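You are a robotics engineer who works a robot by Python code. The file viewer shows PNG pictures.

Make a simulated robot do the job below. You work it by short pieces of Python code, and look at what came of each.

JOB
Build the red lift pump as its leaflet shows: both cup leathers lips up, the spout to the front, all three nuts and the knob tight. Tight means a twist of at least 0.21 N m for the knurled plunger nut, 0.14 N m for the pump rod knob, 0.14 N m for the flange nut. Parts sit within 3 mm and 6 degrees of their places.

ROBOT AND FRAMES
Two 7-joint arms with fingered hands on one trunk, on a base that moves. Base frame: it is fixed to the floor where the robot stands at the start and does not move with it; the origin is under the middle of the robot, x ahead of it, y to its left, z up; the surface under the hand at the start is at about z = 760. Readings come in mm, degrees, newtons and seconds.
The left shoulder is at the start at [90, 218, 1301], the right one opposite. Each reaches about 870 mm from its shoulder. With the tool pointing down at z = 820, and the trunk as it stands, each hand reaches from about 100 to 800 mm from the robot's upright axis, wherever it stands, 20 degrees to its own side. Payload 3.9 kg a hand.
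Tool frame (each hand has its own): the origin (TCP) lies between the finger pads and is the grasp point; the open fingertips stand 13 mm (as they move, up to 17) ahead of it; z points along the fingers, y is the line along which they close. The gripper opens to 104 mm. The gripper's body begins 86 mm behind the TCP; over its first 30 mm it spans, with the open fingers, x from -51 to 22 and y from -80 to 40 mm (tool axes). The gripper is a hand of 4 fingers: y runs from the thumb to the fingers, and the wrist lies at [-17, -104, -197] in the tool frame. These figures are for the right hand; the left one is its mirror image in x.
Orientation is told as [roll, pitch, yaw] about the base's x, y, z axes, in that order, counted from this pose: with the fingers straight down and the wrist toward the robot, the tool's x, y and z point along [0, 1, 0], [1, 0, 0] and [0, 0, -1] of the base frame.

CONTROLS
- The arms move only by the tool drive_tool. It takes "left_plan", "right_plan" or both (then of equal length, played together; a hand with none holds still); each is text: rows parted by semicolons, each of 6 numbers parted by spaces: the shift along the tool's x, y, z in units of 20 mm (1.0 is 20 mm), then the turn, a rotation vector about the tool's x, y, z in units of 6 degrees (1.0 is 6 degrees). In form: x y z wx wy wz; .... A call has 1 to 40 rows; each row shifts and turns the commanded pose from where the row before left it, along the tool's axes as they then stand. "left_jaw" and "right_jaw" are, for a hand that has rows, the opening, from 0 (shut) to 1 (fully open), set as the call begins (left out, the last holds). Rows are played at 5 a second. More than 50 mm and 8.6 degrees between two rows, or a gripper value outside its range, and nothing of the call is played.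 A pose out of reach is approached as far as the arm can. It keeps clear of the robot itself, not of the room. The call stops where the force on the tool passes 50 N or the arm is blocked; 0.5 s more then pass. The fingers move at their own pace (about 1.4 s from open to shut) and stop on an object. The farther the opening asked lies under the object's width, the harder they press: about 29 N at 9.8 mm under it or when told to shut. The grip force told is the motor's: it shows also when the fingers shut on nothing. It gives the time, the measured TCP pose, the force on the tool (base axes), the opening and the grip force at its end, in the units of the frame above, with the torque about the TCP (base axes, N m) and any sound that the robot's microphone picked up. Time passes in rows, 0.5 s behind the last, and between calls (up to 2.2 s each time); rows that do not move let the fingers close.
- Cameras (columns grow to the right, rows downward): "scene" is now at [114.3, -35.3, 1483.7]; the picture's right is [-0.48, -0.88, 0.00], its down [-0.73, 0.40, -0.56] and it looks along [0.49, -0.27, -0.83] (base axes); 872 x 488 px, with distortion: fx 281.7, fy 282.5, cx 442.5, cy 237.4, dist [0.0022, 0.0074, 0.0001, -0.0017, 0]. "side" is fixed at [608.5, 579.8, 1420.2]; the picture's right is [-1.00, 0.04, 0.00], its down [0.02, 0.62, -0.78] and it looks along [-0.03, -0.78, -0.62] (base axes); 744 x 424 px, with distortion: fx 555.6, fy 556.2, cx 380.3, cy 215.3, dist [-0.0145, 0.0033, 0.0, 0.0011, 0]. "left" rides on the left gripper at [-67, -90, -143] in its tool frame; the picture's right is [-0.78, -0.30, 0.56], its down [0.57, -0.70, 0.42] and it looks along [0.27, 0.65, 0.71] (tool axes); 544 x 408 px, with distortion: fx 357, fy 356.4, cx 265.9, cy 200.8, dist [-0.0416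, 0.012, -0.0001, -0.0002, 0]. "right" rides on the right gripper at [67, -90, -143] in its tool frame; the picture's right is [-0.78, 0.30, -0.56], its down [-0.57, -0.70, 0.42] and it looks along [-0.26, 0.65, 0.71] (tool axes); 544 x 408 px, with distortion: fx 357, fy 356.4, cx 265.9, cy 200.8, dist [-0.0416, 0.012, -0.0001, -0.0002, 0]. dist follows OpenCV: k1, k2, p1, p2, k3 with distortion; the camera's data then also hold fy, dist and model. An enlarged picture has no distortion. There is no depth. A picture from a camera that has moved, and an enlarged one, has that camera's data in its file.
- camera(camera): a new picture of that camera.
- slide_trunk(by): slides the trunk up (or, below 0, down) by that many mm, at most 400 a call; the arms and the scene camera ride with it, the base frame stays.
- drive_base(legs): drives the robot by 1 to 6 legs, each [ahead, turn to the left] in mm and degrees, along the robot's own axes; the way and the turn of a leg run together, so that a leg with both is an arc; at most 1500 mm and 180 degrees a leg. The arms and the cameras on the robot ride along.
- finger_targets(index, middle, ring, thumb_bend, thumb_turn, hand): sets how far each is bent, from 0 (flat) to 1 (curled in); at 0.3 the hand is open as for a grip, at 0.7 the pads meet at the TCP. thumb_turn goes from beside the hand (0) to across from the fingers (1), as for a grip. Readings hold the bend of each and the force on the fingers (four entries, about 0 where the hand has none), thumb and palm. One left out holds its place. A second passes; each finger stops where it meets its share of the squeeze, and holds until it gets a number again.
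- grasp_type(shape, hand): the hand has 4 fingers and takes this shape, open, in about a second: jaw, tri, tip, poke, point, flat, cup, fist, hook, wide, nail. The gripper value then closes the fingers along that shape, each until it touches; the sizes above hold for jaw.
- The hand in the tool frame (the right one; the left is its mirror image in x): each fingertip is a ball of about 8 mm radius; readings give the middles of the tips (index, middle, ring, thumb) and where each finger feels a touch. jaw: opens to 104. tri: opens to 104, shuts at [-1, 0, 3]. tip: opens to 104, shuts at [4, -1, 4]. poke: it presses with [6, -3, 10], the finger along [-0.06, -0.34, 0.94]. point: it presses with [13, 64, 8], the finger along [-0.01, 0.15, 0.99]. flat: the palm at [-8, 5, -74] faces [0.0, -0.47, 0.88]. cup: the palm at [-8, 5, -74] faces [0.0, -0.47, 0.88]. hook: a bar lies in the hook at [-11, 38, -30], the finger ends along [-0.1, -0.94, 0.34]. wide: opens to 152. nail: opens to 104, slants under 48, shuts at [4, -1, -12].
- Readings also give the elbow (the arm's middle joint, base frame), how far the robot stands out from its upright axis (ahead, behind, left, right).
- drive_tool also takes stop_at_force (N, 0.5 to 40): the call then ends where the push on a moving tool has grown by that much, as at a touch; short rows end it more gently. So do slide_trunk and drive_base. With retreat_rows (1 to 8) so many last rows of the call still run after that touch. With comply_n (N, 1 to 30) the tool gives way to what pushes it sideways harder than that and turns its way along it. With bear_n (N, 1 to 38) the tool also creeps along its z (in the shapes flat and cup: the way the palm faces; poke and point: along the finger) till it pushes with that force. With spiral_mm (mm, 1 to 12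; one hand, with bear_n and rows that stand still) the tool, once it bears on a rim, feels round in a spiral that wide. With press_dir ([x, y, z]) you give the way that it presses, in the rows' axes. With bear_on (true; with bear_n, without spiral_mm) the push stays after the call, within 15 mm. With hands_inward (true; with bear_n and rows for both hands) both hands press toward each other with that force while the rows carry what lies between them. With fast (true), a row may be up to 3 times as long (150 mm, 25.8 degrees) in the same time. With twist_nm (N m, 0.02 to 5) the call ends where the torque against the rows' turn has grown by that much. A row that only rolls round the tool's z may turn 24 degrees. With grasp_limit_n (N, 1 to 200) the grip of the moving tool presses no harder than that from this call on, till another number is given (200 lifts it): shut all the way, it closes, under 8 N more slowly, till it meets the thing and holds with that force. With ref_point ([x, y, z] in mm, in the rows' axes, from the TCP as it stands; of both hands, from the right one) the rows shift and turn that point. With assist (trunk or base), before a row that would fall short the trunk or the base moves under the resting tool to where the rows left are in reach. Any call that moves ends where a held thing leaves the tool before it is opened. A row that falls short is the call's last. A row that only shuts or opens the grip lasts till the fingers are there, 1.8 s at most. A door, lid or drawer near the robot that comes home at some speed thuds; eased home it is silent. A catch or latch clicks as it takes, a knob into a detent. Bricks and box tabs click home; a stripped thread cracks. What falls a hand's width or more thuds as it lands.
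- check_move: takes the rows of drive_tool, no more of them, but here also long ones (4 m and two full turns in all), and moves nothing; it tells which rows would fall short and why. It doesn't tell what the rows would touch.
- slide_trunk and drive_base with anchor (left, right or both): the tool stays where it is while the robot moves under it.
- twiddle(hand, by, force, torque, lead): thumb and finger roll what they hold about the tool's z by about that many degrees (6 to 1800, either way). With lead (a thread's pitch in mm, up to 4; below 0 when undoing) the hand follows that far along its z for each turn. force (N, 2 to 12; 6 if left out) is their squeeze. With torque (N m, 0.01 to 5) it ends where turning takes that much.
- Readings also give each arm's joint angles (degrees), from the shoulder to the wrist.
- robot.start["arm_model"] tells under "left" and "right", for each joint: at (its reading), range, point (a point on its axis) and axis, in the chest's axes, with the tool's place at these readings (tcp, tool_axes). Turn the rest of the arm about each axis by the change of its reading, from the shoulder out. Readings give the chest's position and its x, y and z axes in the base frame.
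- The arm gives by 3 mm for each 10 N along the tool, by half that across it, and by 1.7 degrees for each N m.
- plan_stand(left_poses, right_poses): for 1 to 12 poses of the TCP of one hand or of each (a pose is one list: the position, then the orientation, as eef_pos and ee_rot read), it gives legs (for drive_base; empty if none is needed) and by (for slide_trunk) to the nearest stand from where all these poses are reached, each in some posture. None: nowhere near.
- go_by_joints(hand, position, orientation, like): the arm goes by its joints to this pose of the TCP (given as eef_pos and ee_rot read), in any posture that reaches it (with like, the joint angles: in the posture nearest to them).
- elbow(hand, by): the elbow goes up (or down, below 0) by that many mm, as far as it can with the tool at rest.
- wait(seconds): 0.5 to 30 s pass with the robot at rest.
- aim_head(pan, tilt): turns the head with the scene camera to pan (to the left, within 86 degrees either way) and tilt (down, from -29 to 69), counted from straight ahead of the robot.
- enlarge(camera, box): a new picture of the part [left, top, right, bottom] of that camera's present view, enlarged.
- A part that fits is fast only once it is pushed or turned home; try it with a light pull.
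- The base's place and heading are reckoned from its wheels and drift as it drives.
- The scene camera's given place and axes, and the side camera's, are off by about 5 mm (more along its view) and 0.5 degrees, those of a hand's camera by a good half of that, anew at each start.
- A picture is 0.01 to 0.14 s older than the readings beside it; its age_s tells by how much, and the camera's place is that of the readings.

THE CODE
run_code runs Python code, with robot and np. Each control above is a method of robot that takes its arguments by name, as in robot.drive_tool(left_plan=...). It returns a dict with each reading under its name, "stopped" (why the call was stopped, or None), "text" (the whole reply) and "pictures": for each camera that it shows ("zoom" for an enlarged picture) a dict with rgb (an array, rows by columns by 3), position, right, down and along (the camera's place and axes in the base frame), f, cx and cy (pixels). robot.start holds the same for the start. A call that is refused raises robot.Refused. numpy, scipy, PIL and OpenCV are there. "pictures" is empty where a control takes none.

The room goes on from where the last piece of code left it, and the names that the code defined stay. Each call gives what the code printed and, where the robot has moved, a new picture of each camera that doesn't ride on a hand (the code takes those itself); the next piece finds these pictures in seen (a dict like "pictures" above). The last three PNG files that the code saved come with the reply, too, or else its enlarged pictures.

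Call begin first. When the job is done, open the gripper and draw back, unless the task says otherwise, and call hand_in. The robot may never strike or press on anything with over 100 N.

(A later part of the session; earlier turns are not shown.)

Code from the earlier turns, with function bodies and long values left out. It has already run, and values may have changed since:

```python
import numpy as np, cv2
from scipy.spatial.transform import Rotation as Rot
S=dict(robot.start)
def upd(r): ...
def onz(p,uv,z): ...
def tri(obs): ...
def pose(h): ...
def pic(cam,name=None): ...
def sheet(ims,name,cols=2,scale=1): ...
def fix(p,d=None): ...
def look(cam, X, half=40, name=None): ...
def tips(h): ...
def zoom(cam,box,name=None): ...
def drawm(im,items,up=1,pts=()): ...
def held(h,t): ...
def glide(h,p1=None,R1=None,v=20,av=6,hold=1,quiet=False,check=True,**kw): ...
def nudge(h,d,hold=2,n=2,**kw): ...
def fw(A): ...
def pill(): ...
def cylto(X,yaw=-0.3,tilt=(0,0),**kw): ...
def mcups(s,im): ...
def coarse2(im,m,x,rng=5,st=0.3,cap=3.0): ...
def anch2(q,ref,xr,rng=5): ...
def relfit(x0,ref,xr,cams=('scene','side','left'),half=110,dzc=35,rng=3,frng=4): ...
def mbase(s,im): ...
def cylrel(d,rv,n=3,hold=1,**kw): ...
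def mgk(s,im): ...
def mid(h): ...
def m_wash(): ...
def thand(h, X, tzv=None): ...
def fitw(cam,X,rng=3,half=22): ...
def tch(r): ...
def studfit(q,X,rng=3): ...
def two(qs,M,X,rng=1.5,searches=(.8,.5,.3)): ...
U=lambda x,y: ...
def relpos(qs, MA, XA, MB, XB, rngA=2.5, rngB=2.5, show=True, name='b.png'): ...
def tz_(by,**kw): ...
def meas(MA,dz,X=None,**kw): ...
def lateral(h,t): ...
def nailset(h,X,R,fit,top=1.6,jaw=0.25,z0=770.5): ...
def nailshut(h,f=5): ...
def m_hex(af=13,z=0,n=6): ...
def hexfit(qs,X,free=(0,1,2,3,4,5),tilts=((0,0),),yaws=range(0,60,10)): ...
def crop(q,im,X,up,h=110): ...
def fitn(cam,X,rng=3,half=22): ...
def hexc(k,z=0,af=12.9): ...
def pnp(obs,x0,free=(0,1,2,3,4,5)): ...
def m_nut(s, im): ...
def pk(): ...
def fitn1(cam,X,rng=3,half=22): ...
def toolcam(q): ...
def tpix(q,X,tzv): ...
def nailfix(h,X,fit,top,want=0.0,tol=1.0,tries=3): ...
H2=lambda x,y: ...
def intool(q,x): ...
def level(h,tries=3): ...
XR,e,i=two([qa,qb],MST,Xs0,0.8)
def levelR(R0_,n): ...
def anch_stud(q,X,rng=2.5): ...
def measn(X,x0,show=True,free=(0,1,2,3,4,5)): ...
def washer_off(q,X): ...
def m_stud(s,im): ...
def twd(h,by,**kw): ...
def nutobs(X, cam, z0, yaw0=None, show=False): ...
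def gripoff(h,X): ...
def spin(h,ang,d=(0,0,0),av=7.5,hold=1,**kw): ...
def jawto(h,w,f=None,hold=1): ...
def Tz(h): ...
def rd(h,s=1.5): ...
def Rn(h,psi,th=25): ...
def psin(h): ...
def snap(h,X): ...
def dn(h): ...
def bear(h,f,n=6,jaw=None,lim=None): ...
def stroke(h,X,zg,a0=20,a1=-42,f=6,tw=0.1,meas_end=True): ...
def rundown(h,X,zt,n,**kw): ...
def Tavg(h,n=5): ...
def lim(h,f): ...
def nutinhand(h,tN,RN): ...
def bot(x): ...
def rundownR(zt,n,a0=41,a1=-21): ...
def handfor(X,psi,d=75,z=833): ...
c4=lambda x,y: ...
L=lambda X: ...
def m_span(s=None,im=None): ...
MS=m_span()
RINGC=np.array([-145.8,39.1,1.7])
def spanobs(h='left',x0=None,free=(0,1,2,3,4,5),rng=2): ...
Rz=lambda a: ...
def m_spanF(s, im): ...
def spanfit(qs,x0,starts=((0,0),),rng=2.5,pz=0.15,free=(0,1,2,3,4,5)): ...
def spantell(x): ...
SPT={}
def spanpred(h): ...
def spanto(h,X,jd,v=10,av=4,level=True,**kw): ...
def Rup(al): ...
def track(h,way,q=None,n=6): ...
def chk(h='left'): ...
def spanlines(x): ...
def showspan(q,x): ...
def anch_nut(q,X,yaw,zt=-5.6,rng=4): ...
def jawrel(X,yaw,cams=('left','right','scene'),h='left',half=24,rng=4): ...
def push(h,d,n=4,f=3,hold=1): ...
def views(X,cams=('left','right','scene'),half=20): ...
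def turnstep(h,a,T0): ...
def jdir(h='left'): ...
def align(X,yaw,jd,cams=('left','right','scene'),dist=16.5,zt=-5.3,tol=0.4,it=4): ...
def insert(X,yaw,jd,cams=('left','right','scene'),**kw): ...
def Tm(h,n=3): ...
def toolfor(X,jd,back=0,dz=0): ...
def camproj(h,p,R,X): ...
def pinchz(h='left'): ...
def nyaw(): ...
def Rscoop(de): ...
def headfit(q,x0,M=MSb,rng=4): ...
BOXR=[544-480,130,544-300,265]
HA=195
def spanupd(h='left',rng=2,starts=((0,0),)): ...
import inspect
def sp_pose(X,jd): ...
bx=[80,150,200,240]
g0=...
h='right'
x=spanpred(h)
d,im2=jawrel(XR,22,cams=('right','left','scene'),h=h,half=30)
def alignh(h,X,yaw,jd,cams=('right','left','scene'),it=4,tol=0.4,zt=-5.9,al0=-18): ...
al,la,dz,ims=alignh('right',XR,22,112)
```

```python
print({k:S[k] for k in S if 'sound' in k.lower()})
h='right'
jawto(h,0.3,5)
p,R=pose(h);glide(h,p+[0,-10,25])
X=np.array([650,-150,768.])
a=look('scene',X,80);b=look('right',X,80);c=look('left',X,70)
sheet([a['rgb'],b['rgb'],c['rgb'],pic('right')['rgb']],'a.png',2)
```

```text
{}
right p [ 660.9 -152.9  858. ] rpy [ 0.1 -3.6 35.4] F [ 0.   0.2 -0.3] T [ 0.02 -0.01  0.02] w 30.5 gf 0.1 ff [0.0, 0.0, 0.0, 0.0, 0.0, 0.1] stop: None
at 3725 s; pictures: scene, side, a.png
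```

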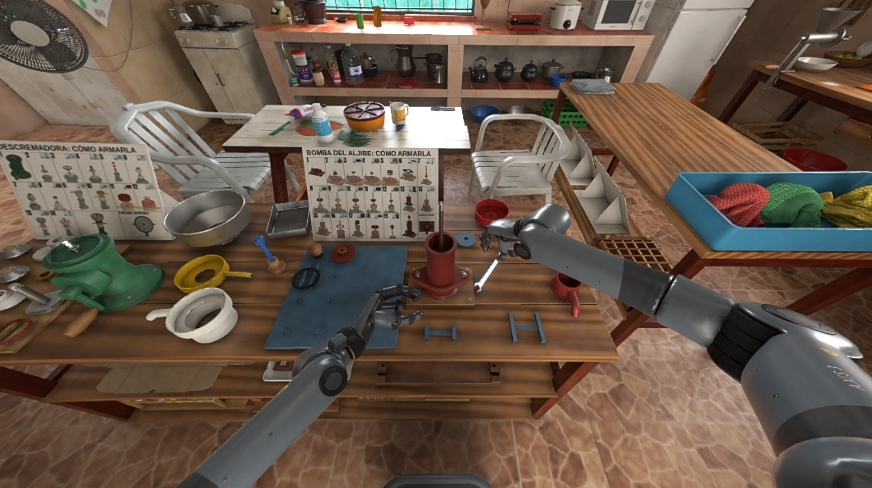

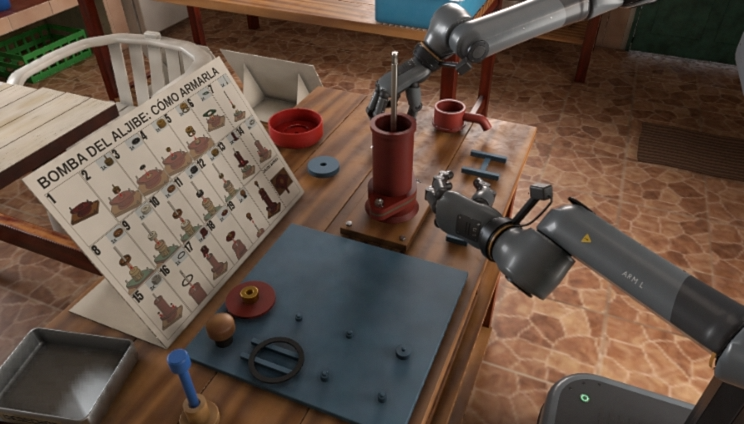

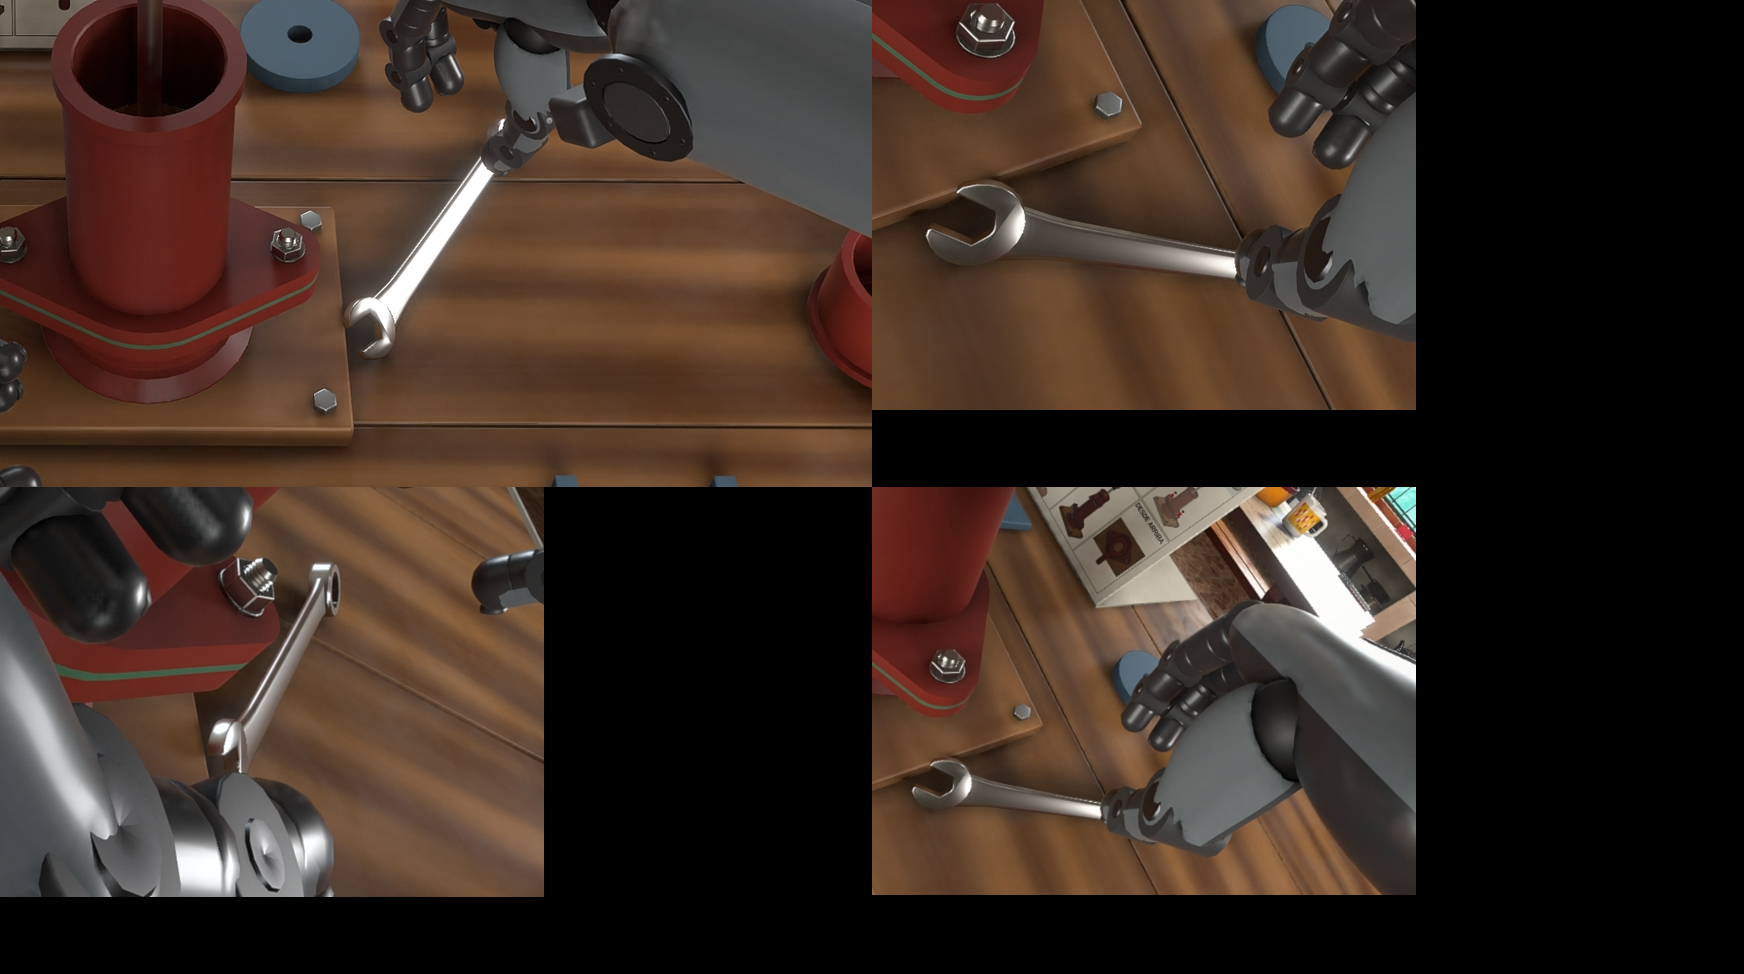

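```python
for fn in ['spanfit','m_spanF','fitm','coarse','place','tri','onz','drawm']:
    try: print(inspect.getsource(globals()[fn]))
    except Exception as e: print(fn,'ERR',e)
print(MS.shape if hasattr(MS,'shape') else type(MS),RINGC)
Hc,e=tri([(a,(371,330)),(b,(988-872,226))]);print(Hc,e)
```

```text
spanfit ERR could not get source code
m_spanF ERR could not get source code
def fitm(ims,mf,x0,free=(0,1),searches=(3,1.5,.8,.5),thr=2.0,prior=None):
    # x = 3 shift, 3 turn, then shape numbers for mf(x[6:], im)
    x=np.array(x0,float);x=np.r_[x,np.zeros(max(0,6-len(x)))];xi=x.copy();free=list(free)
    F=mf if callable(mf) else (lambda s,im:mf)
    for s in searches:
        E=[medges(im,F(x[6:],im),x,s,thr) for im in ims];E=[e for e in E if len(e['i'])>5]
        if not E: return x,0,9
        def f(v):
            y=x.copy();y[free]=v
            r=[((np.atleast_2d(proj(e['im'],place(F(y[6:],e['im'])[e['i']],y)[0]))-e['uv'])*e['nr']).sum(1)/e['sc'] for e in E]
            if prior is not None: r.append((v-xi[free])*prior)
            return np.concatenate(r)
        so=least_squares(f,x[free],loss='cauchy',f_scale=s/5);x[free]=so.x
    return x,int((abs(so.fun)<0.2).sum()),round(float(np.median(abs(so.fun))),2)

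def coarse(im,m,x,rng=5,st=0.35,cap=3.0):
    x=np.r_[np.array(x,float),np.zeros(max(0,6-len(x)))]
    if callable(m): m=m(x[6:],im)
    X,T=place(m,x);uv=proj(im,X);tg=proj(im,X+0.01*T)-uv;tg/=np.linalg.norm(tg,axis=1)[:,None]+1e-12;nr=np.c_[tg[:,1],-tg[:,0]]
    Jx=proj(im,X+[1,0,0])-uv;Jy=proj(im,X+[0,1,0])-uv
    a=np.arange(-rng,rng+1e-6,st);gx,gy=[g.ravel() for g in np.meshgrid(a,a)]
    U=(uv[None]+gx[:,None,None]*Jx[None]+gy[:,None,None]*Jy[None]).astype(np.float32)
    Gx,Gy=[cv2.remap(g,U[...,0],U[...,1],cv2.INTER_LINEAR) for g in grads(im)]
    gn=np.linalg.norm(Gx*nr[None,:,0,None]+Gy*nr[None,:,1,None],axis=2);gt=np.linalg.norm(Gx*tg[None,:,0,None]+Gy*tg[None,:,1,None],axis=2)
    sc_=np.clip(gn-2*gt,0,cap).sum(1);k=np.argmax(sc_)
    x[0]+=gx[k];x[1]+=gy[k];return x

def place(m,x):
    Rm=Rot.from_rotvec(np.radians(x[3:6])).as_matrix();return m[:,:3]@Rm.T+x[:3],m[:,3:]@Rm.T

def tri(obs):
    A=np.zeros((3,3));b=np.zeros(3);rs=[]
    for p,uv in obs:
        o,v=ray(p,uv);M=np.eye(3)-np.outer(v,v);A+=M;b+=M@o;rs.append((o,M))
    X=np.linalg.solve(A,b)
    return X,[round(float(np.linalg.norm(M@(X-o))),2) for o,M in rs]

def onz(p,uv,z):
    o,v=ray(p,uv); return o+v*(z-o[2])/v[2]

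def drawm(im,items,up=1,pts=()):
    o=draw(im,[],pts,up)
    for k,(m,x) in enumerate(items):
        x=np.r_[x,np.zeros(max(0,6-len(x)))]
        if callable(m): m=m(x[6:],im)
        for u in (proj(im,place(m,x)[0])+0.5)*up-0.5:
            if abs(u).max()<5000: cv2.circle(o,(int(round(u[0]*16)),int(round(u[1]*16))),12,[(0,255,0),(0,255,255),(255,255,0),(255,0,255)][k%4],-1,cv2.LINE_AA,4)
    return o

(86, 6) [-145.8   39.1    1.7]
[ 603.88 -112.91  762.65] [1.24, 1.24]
at 3725 s; pictures: none, as the robot has not moved
```

```python
h='right'
glide(h,[715,-185,870],[0,0,45])
X=np.array([660,-150,768.])
a=look('scene',X,70);b=look('right',X,70);c=look('left',X,60)
sheet([a['rgb'],b['rgb'],c['rgb']],'a.png',3)
```

```text
right p [ 715.  -185.2  870.5] rpy [ 0.4  0.1 45.2] F [-0.8 -0.5 -0.4] T [-0.01 -0.01  0.03] w 30.5 gf 0.2 ff [0.1, 0.1, 0.1, 0.1, 0.1, 0.0] stop: None
at 3727 s; pictures: scene, side
```

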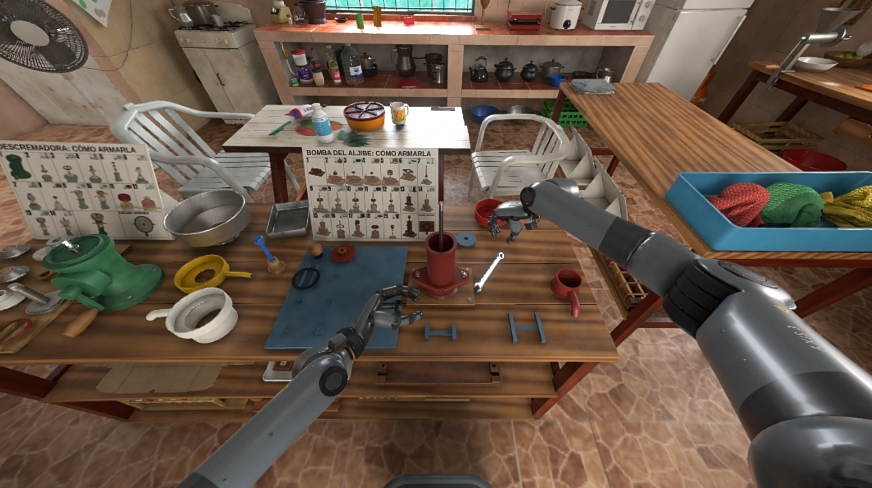

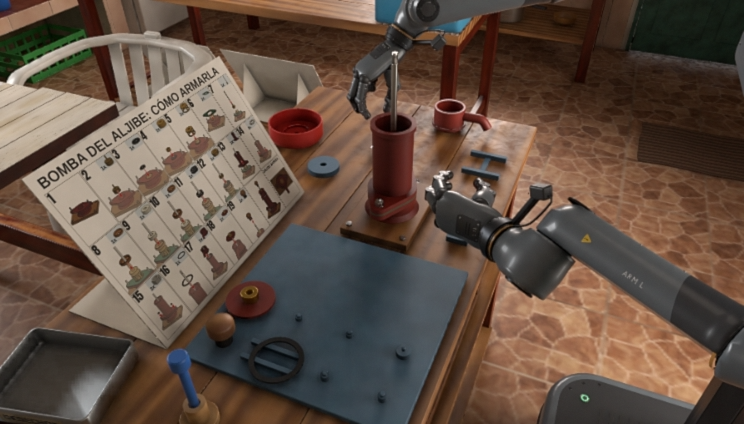

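```python
sheet([a['rgb'],b['rgb'],c['rgb']],'a.png',2)
print(MS[:5],MS[-5:]);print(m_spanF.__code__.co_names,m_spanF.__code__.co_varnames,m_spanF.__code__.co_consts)
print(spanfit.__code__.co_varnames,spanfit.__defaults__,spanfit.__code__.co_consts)
```

```text
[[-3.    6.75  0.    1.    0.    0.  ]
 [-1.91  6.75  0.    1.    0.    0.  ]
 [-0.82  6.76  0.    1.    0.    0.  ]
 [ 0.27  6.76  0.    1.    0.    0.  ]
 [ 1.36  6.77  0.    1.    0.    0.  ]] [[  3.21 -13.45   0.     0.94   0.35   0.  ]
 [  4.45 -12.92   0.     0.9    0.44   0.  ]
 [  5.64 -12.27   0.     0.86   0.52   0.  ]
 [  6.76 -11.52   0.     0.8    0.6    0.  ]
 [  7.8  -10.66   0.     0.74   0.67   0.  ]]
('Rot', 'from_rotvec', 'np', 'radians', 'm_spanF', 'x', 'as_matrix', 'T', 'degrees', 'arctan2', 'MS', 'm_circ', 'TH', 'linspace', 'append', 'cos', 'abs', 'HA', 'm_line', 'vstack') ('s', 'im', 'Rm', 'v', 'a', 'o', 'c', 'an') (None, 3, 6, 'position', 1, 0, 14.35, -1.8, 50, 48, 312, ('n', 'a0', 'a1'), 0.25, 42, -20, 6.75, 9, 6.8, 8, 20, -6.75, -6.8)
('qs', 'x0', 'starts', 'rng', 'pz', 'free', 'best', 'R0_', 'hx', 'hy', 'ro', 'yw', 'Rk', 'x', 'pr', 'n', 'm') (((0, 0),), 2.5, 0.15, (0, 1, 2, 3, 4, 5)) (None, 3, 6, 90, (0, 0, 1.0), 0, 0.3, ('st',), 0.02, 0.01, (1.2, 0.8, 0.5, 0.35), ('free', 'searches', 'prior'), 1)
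at 3727 s; pictures: a.png
```

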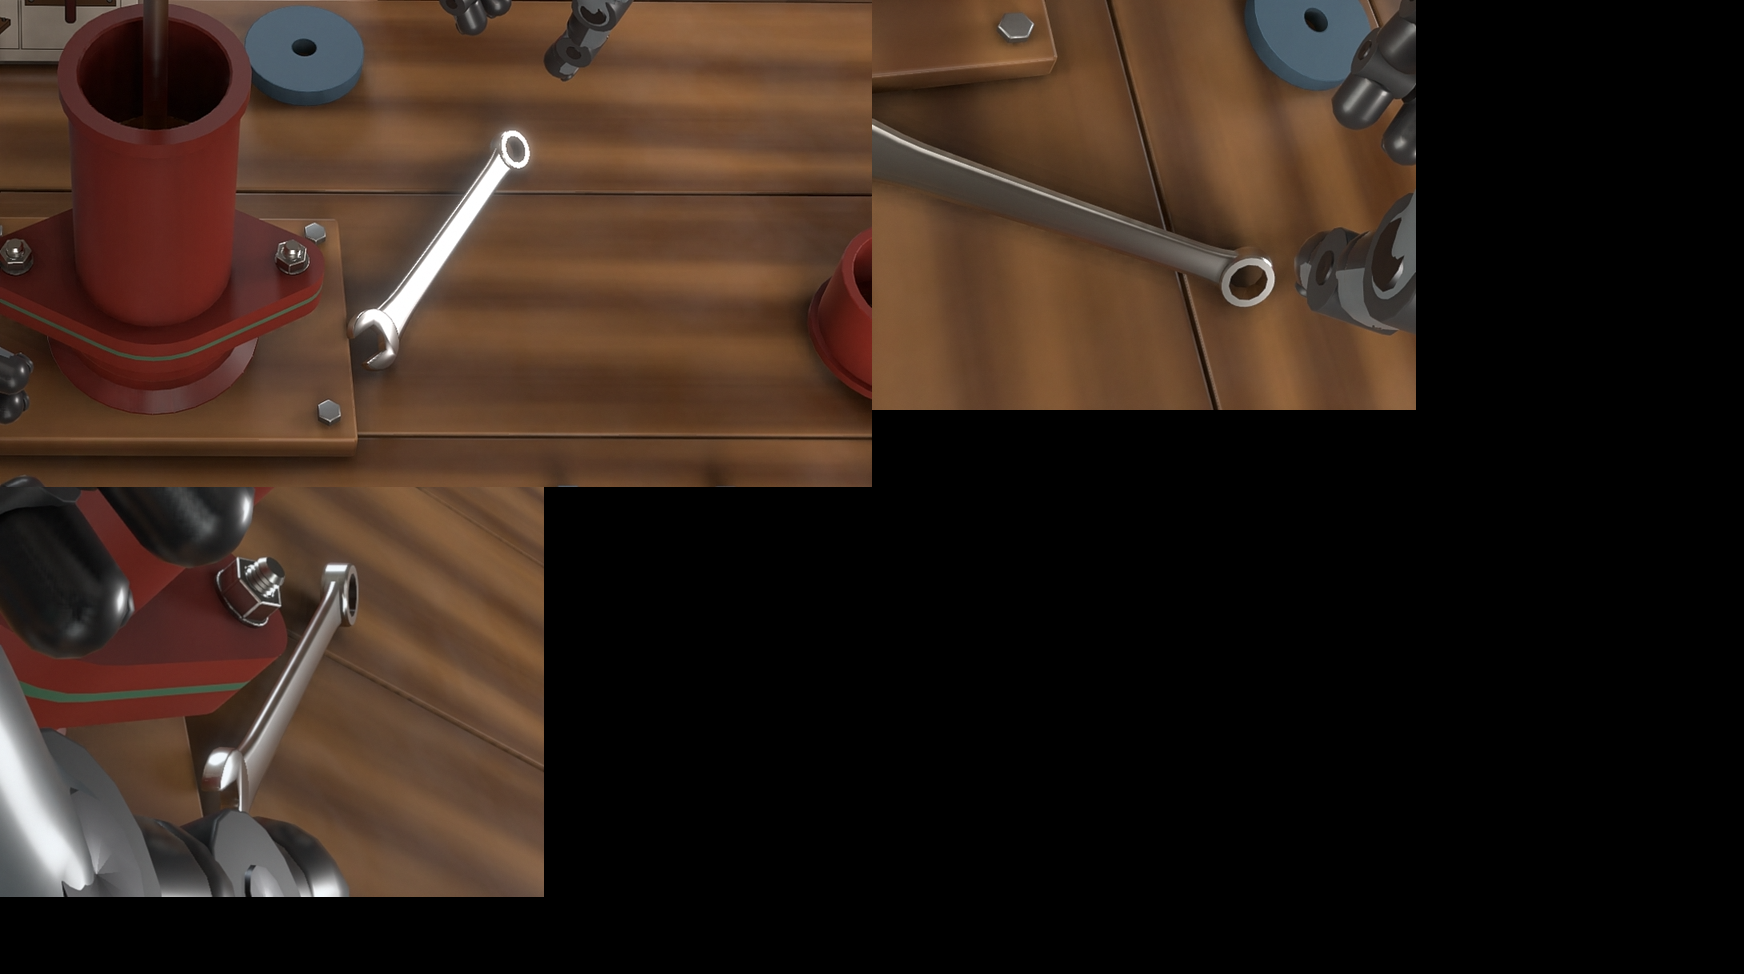

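```python
Rg,e=tri([(a,(514,149)),(b,(1248-872,282)),(c,(352,594-487))]);print('ring top',Rg,e)
glide('right',[672,-150,862],[0,0,50],quiet=True)
Hc=np.array([597,-110,770.])
a2=look('scene',Hc,24);b2=look('right',Hc,24);c2=look('left',Hc,24);b3=look('right',[650,-148,768],40)
sheet([a2['rgb'],b2['rgb'],c2['rgb'],b3['rgb']],'a.png',2)
```

```text
ring top [ 718.59 -198.01  775.6 ] [2.07, 1.08, 1.17]
at 3728 s; pictures: scene, side, a.png
```

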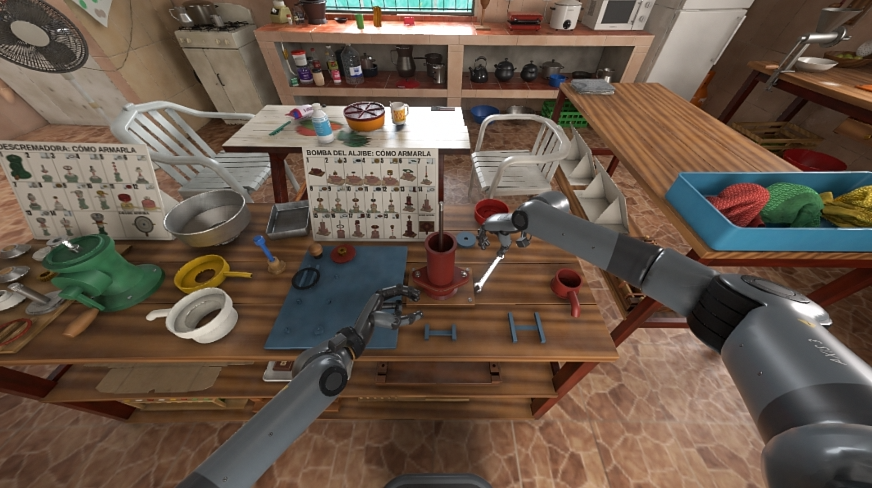

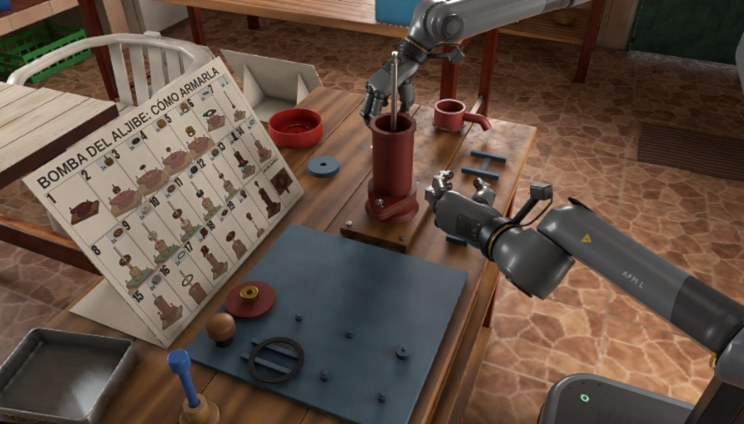

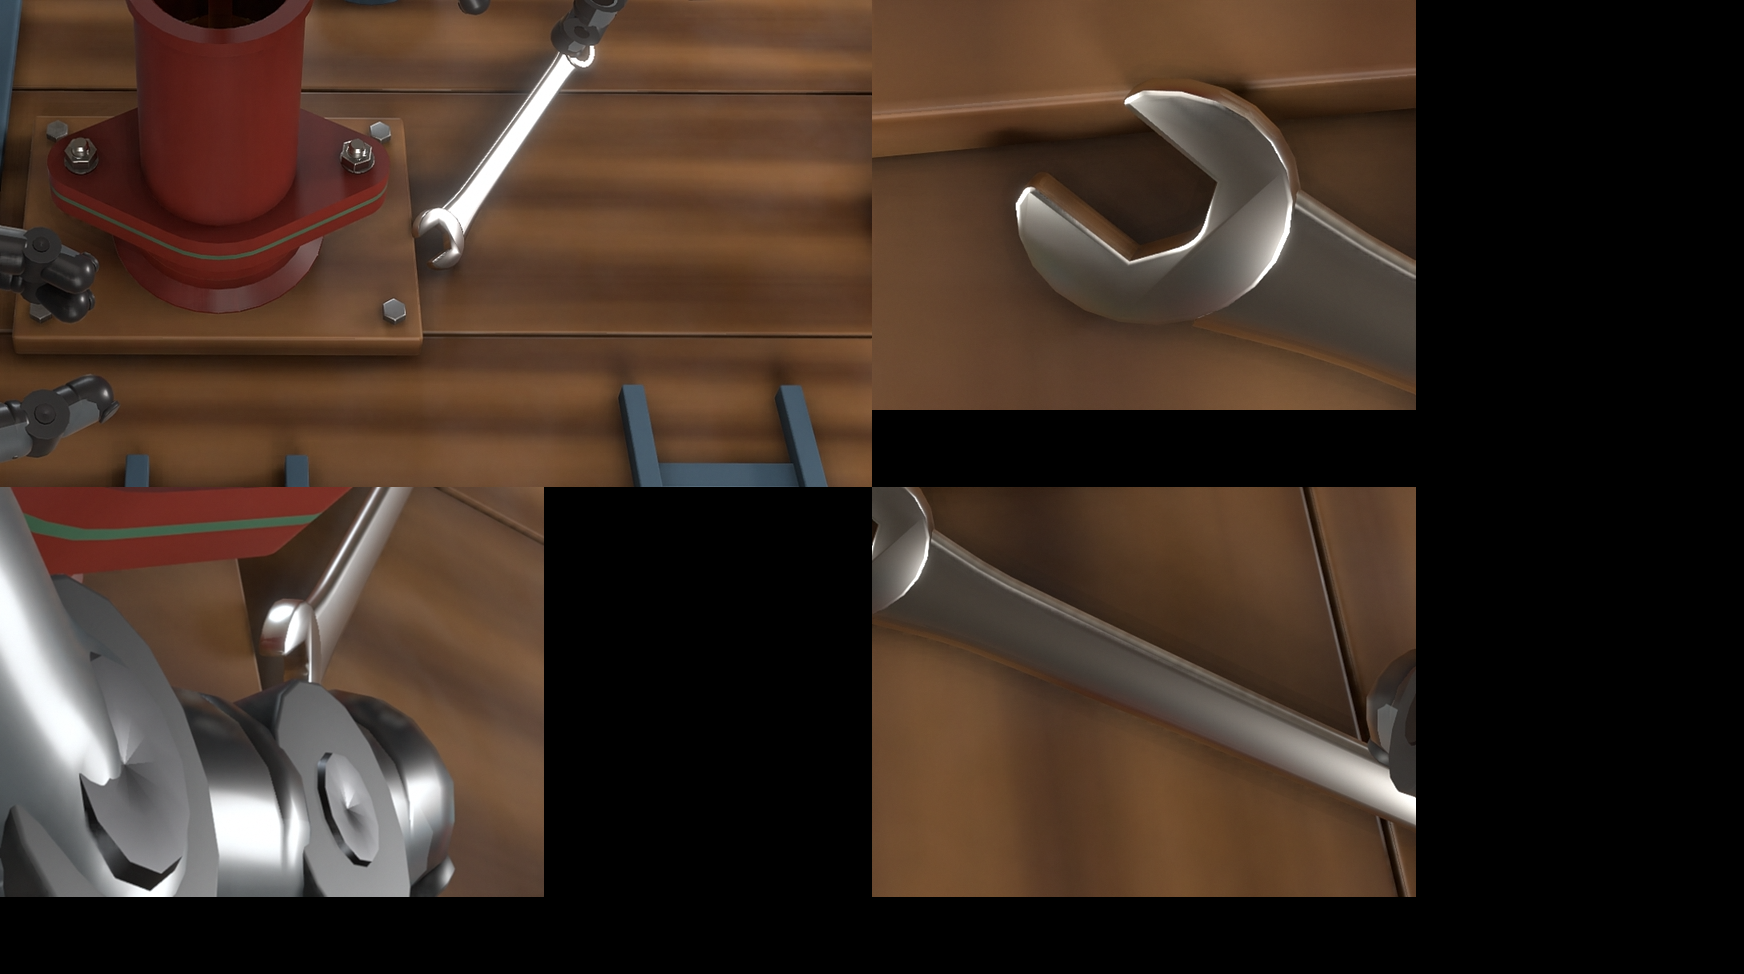

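```python
res=[]
for ro in (-25,-35,-45):
    Rm=Rz(144)@Rot.from_euler('x',ro,degrees=True).as_matrix()@Rz(-15)
    x0=np.r_[596,-110,772,np.degrees(Rot.from_matrix(Rm).as_rotvec())]
    x0[:3]=onz(b2,(1160-872,200),772)
    x,n,m=spanfit([b2],x0,rng=4,pz=0.05)
    Rm=Rot.from_rotvec(np.radians(x[3:6])).as_matrix()@Rz(15)
    print(ro,x[:3].round(1),n,m,Rot.from_matrix(Rm).as_euler('ZYX',degrees=True).round(1));res.append((n,x))
x=max(res,key=lambda t:t[0])[1]
Rm=Rot.from_rotvec(np.radians(x[3:6])).as_matrix();print('ring',x[:3]+Rm@[-145.8,-39.1,1.7])
sheet([drawm(q,[(m_spanF,x)]) for q in (a2,b2,c2,b3)],'a.png',2)
```

```text
-25 [ 599.6 -108.8  767.5] 86 0.06 [146.2   0.  -16.4]
-35 [ 597.2 -112.   779.3] 106 0.07 [144.9  -2.  -40.4]
-45 [ 597.  -112.2  780. ] 113 0.06 [145.3  -1.2 -41.4]
ring [ 720.53 -198.99  778.12]
at 3728 s; pictures: a.png
```

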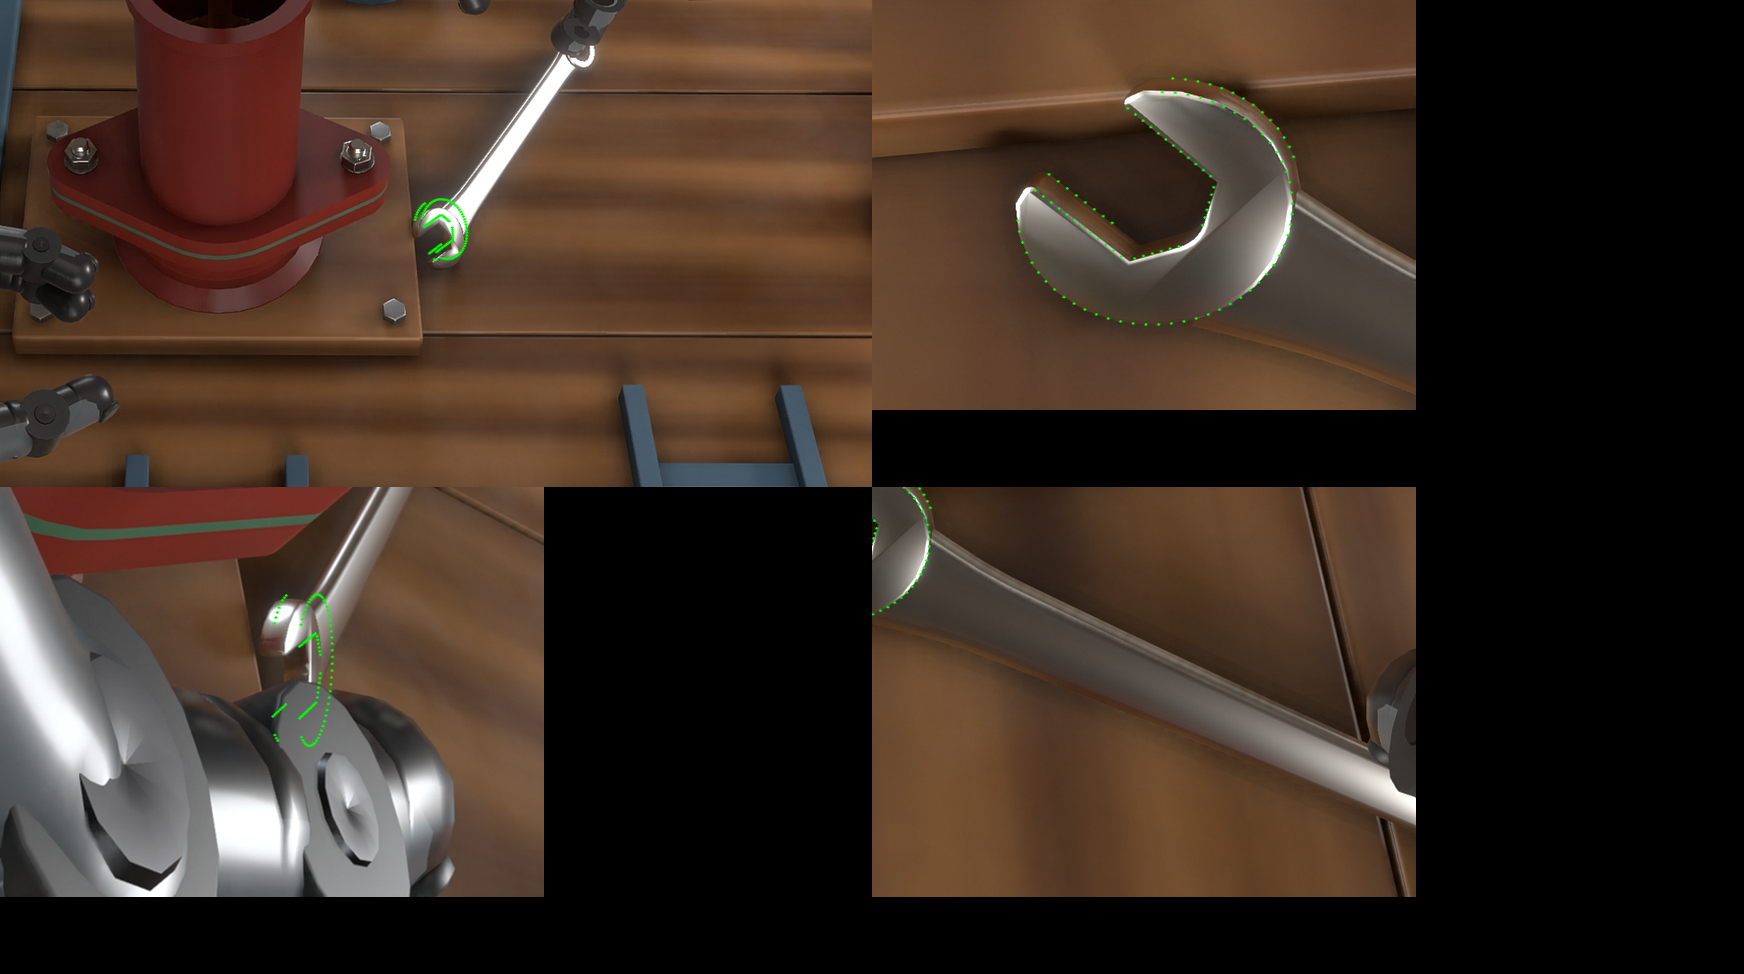

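```python
h='right';print(SPT['left'])
xs=x.copy();xs[2]-=3
def hframe(x):
    Rm=Rot.from_rotvec(np.radians(x[3:6])).as_matrix()@Rz(15 if HA==195 else -15);return Rm
Rm=hframe(xs);PP=xs[:3]+Rm@[-85,0,-2.65];print(PP)
jawto(h,0.25,4)
glide(h,[PP[0],PP[1],800],[0,0,55.2]);print(S['right_fingertips'])
b2=look('right',xs[:3],22);x,n,m=spanfit([b2],xs,rng=4,pz=0.05);print(x[:3].round(1),n,m,Rot.from_matrix(hframe(x)).as_euler('ZYX',degrees=True).round(1))
p,R=pose(h);print('head in tool',intool(b2,x)[0].round(1))
sheet([drawm(b2,[(m_spanF,x)]),zoom(h,[130,170,370,350])['rgb'],look('left',PP,40)['rgb'],look('scene',PP,40)['rgb']],'a.png',2)
```

```text
(array([-81.44,   2.22,   2.65]), array([[-0.96,  0.29, -0.05],
       [ 0.07,  0.03, -1.  ],
       [-0.29, -0.96, -0.05]]))
[ 667.87 -159.09  773.22]
right p [ 668.3 -159.6  799.6] rpy [-0.2  0.  55.1] F [ 0.6  0.4 -0.2] T [-0.01 -0.03  0.01] w 26.6 gf 0.0 ff [0.0, 0.0, 0.1, 0.0, 0.1, 0.0] stop: None
[[9.4, 21.4, 4.7], [-11.3, 20.7, 3.4], [-30.0, -7.2, -54.0], [-0.6, -21.5, 2.9]]
[ 595.8 -113.4  779.4] 103 0.06 [145.   -2.9 -40.7]
head in tool [85.9 -3.5 19.2]
at 3731 s; pictures: scene, side, a.png
```

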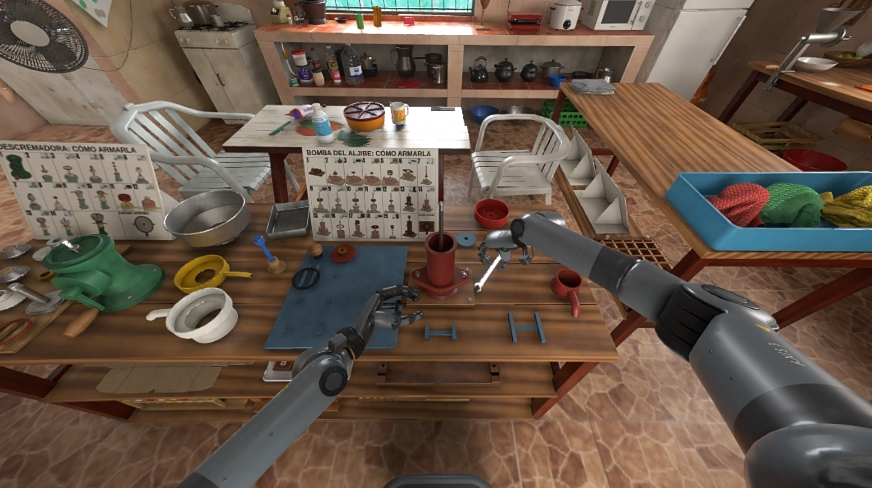

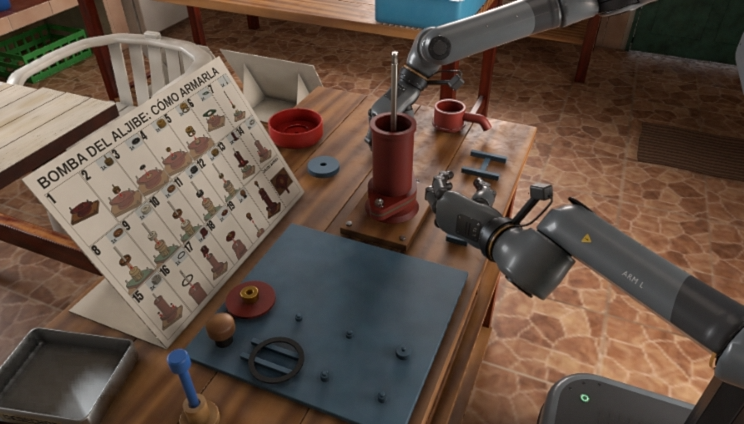

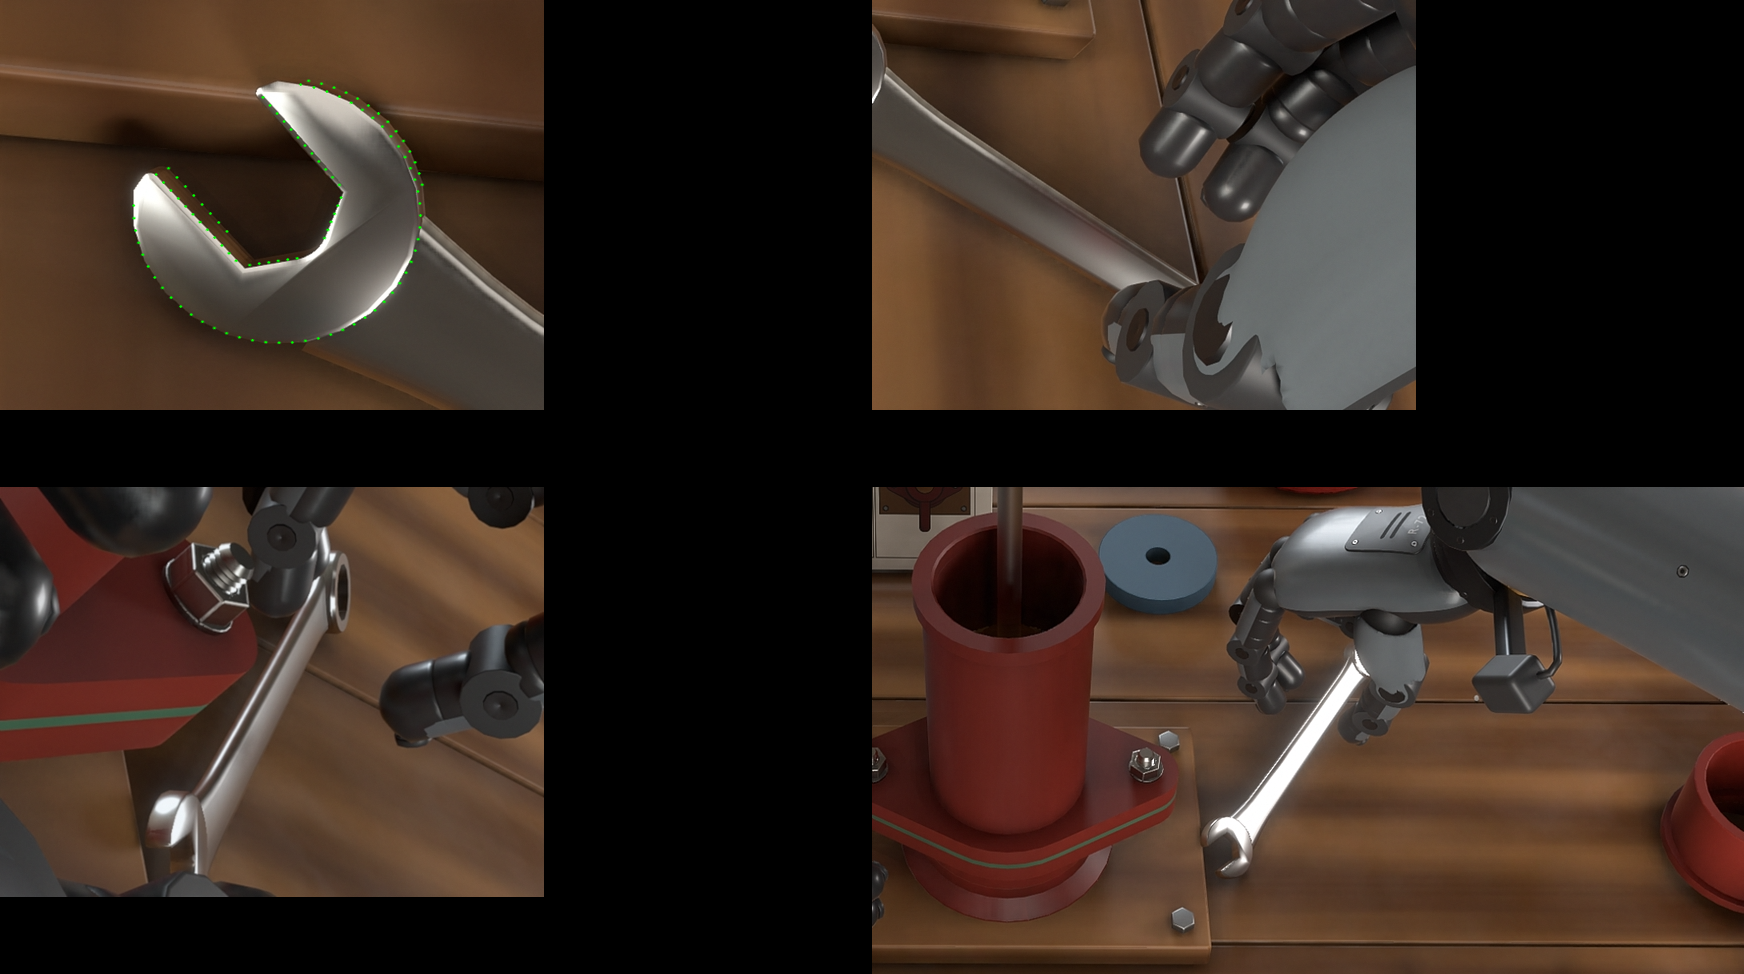

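```python
h='right'
p,R=pose(h);glide(h,p+3*fw(145)+[0,0,-17],v=5)
r=push(h,[0,0,-12],n=12,f=2);print(tch(r),S['right_fingertips'])
ims=[zoom(h,[130,170,370,350])['rgb'],look('left',PP,30)['rgb']]
b2=look('right',xs[:3],22);x,n,m=spanfit([b2],x,rng=4,pz=0.05);print(x[:3].round(1),n,m,Rot.from_matrix(hframe(x)).as_euler('ZYX',degrees=True).round(1),'head in tool',intool(b2,x)[0].round(1))
sheet(ims+[drawm(b2,[(m_spanF,x)])],'a.png',3)
```

```text
right p [ 666.1 -158.   782.3] rpy [-0.2  0.  55.1] F [ 0.5 -0.4 -0.9] T [-0.01  0.01 -0.02] w 26.6 gf 0.2 ff [0.1, 0.1, 0.0, 0.0, 0.0, 0.0] stop: None
right p [ 666.7 -158.4  772.4] rpy [-0.2  0.  55.1] F [0.8 0.2 1.2] T [-0.04  0.02  0.  ] w 26.6 gf 0.1 ff [0.1, 0.0, 0.0, 0.0, 0.5, 0.0] stop: stopped in row 13 (right hand): the force on the tool changed by as much as was asked; the commanded pose now lies on the row's line, as far along as the tool got
['right_touch: [-, -, -, [4.2, -25.2, 13.7]]'] [[9.4, 21.4, 4.7], [-11.3, 20.7, 3.4], [-30.0, -7.2, -54.0], [-0.6, -21.5, 2.9]]
[ 597.4 -112.6  778.3] 92 0.06 [152.6 -11.8 -33.7] head in tool [82.5 -4.  -6.3]
at 3735 s; pictures: scene, side, a.png
```

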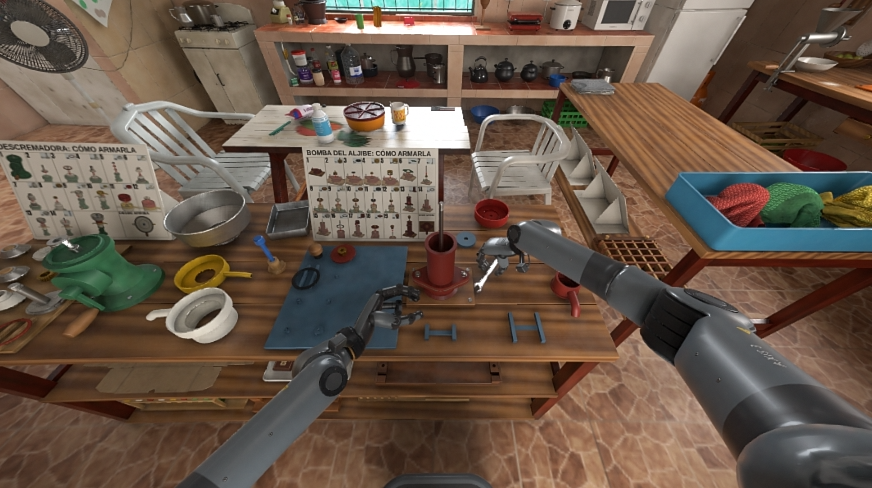

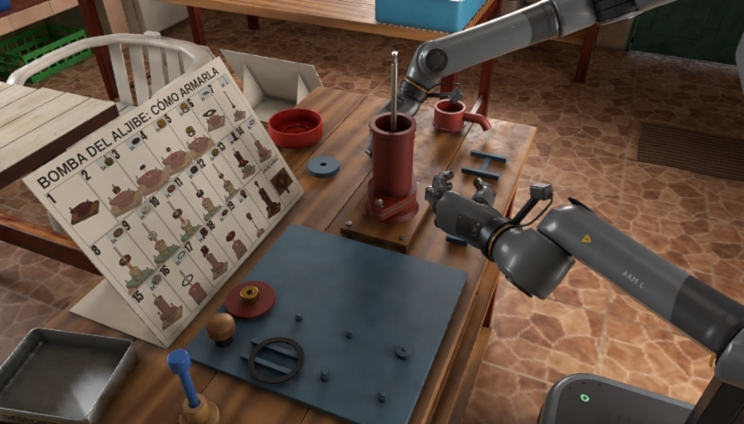

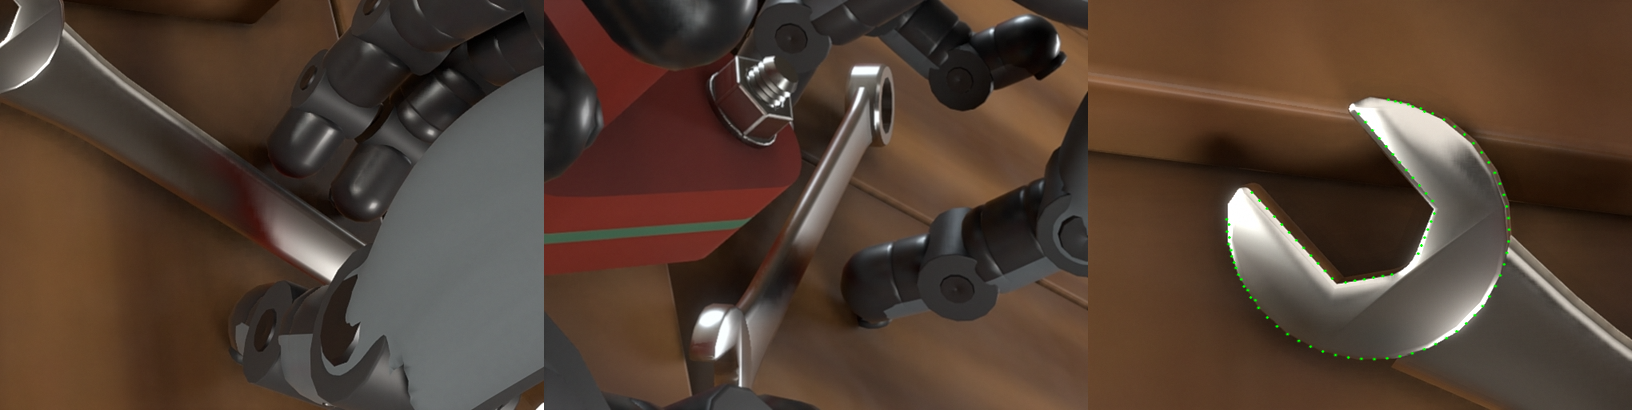

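```python
h='right'
def ballpts(q,C,r=8,n=40):
    v=C-q['position'];v/=np.linalg.norm(v);e1=np.cross(v,[0,0,1]);e1/=np.linalg.norm(e1);e2=np.cross(v,e1)
    t=np.linspace(0,2*np.pi,n,endpoint=False);return np.c_[C+r*(np.outer(np.cos(t),e1)+np.outer(np.sin(t),e2)),-np.outer(np.sin(t),e1)+np.outer(np.cos(t),e2)]
def handlepts(Hc,Rm):
    o=[]
    for yy in(-6.7,6.7):
        for zz in(-0.45,-4.85):
            for d in np.linspace(45,120,25): o.append(np.r_[Hc+Rm@[-d,yy,zz],Rm[:,0]])
    return np.array(o)
ql=look('left',held(h,(20,0,0)),36);qr=zoom(h,[100,170,340,350]);qr=fix(qr)
Rm=Rz(145)@Rot.from_euler('x',-41,degrees=True).as_matrix()
out=[]
for t in ((82.5,-4,-6.3),(83.2,0,0.3)):
    Hc=held(h,t);xx=np.r_[Hc,np.degrees(Rot.from_matrix(Rm@Rz(-15)).as_rotvec())];m_spanF.x=xx
    for q in (ql,qr):
        out.append(drawm(q,[(handlepts(Hc,Rm),np.zeros(6)),(np.vstack([ballpts(q,C) for C in tips(h)[[0,1,3]]]),np.zeros(6)),(m_spanF(0,q),xx)],up=1.5))
sheet(out,'a.png',2)
```

```text
at 3735 s; pictures: a.png
```

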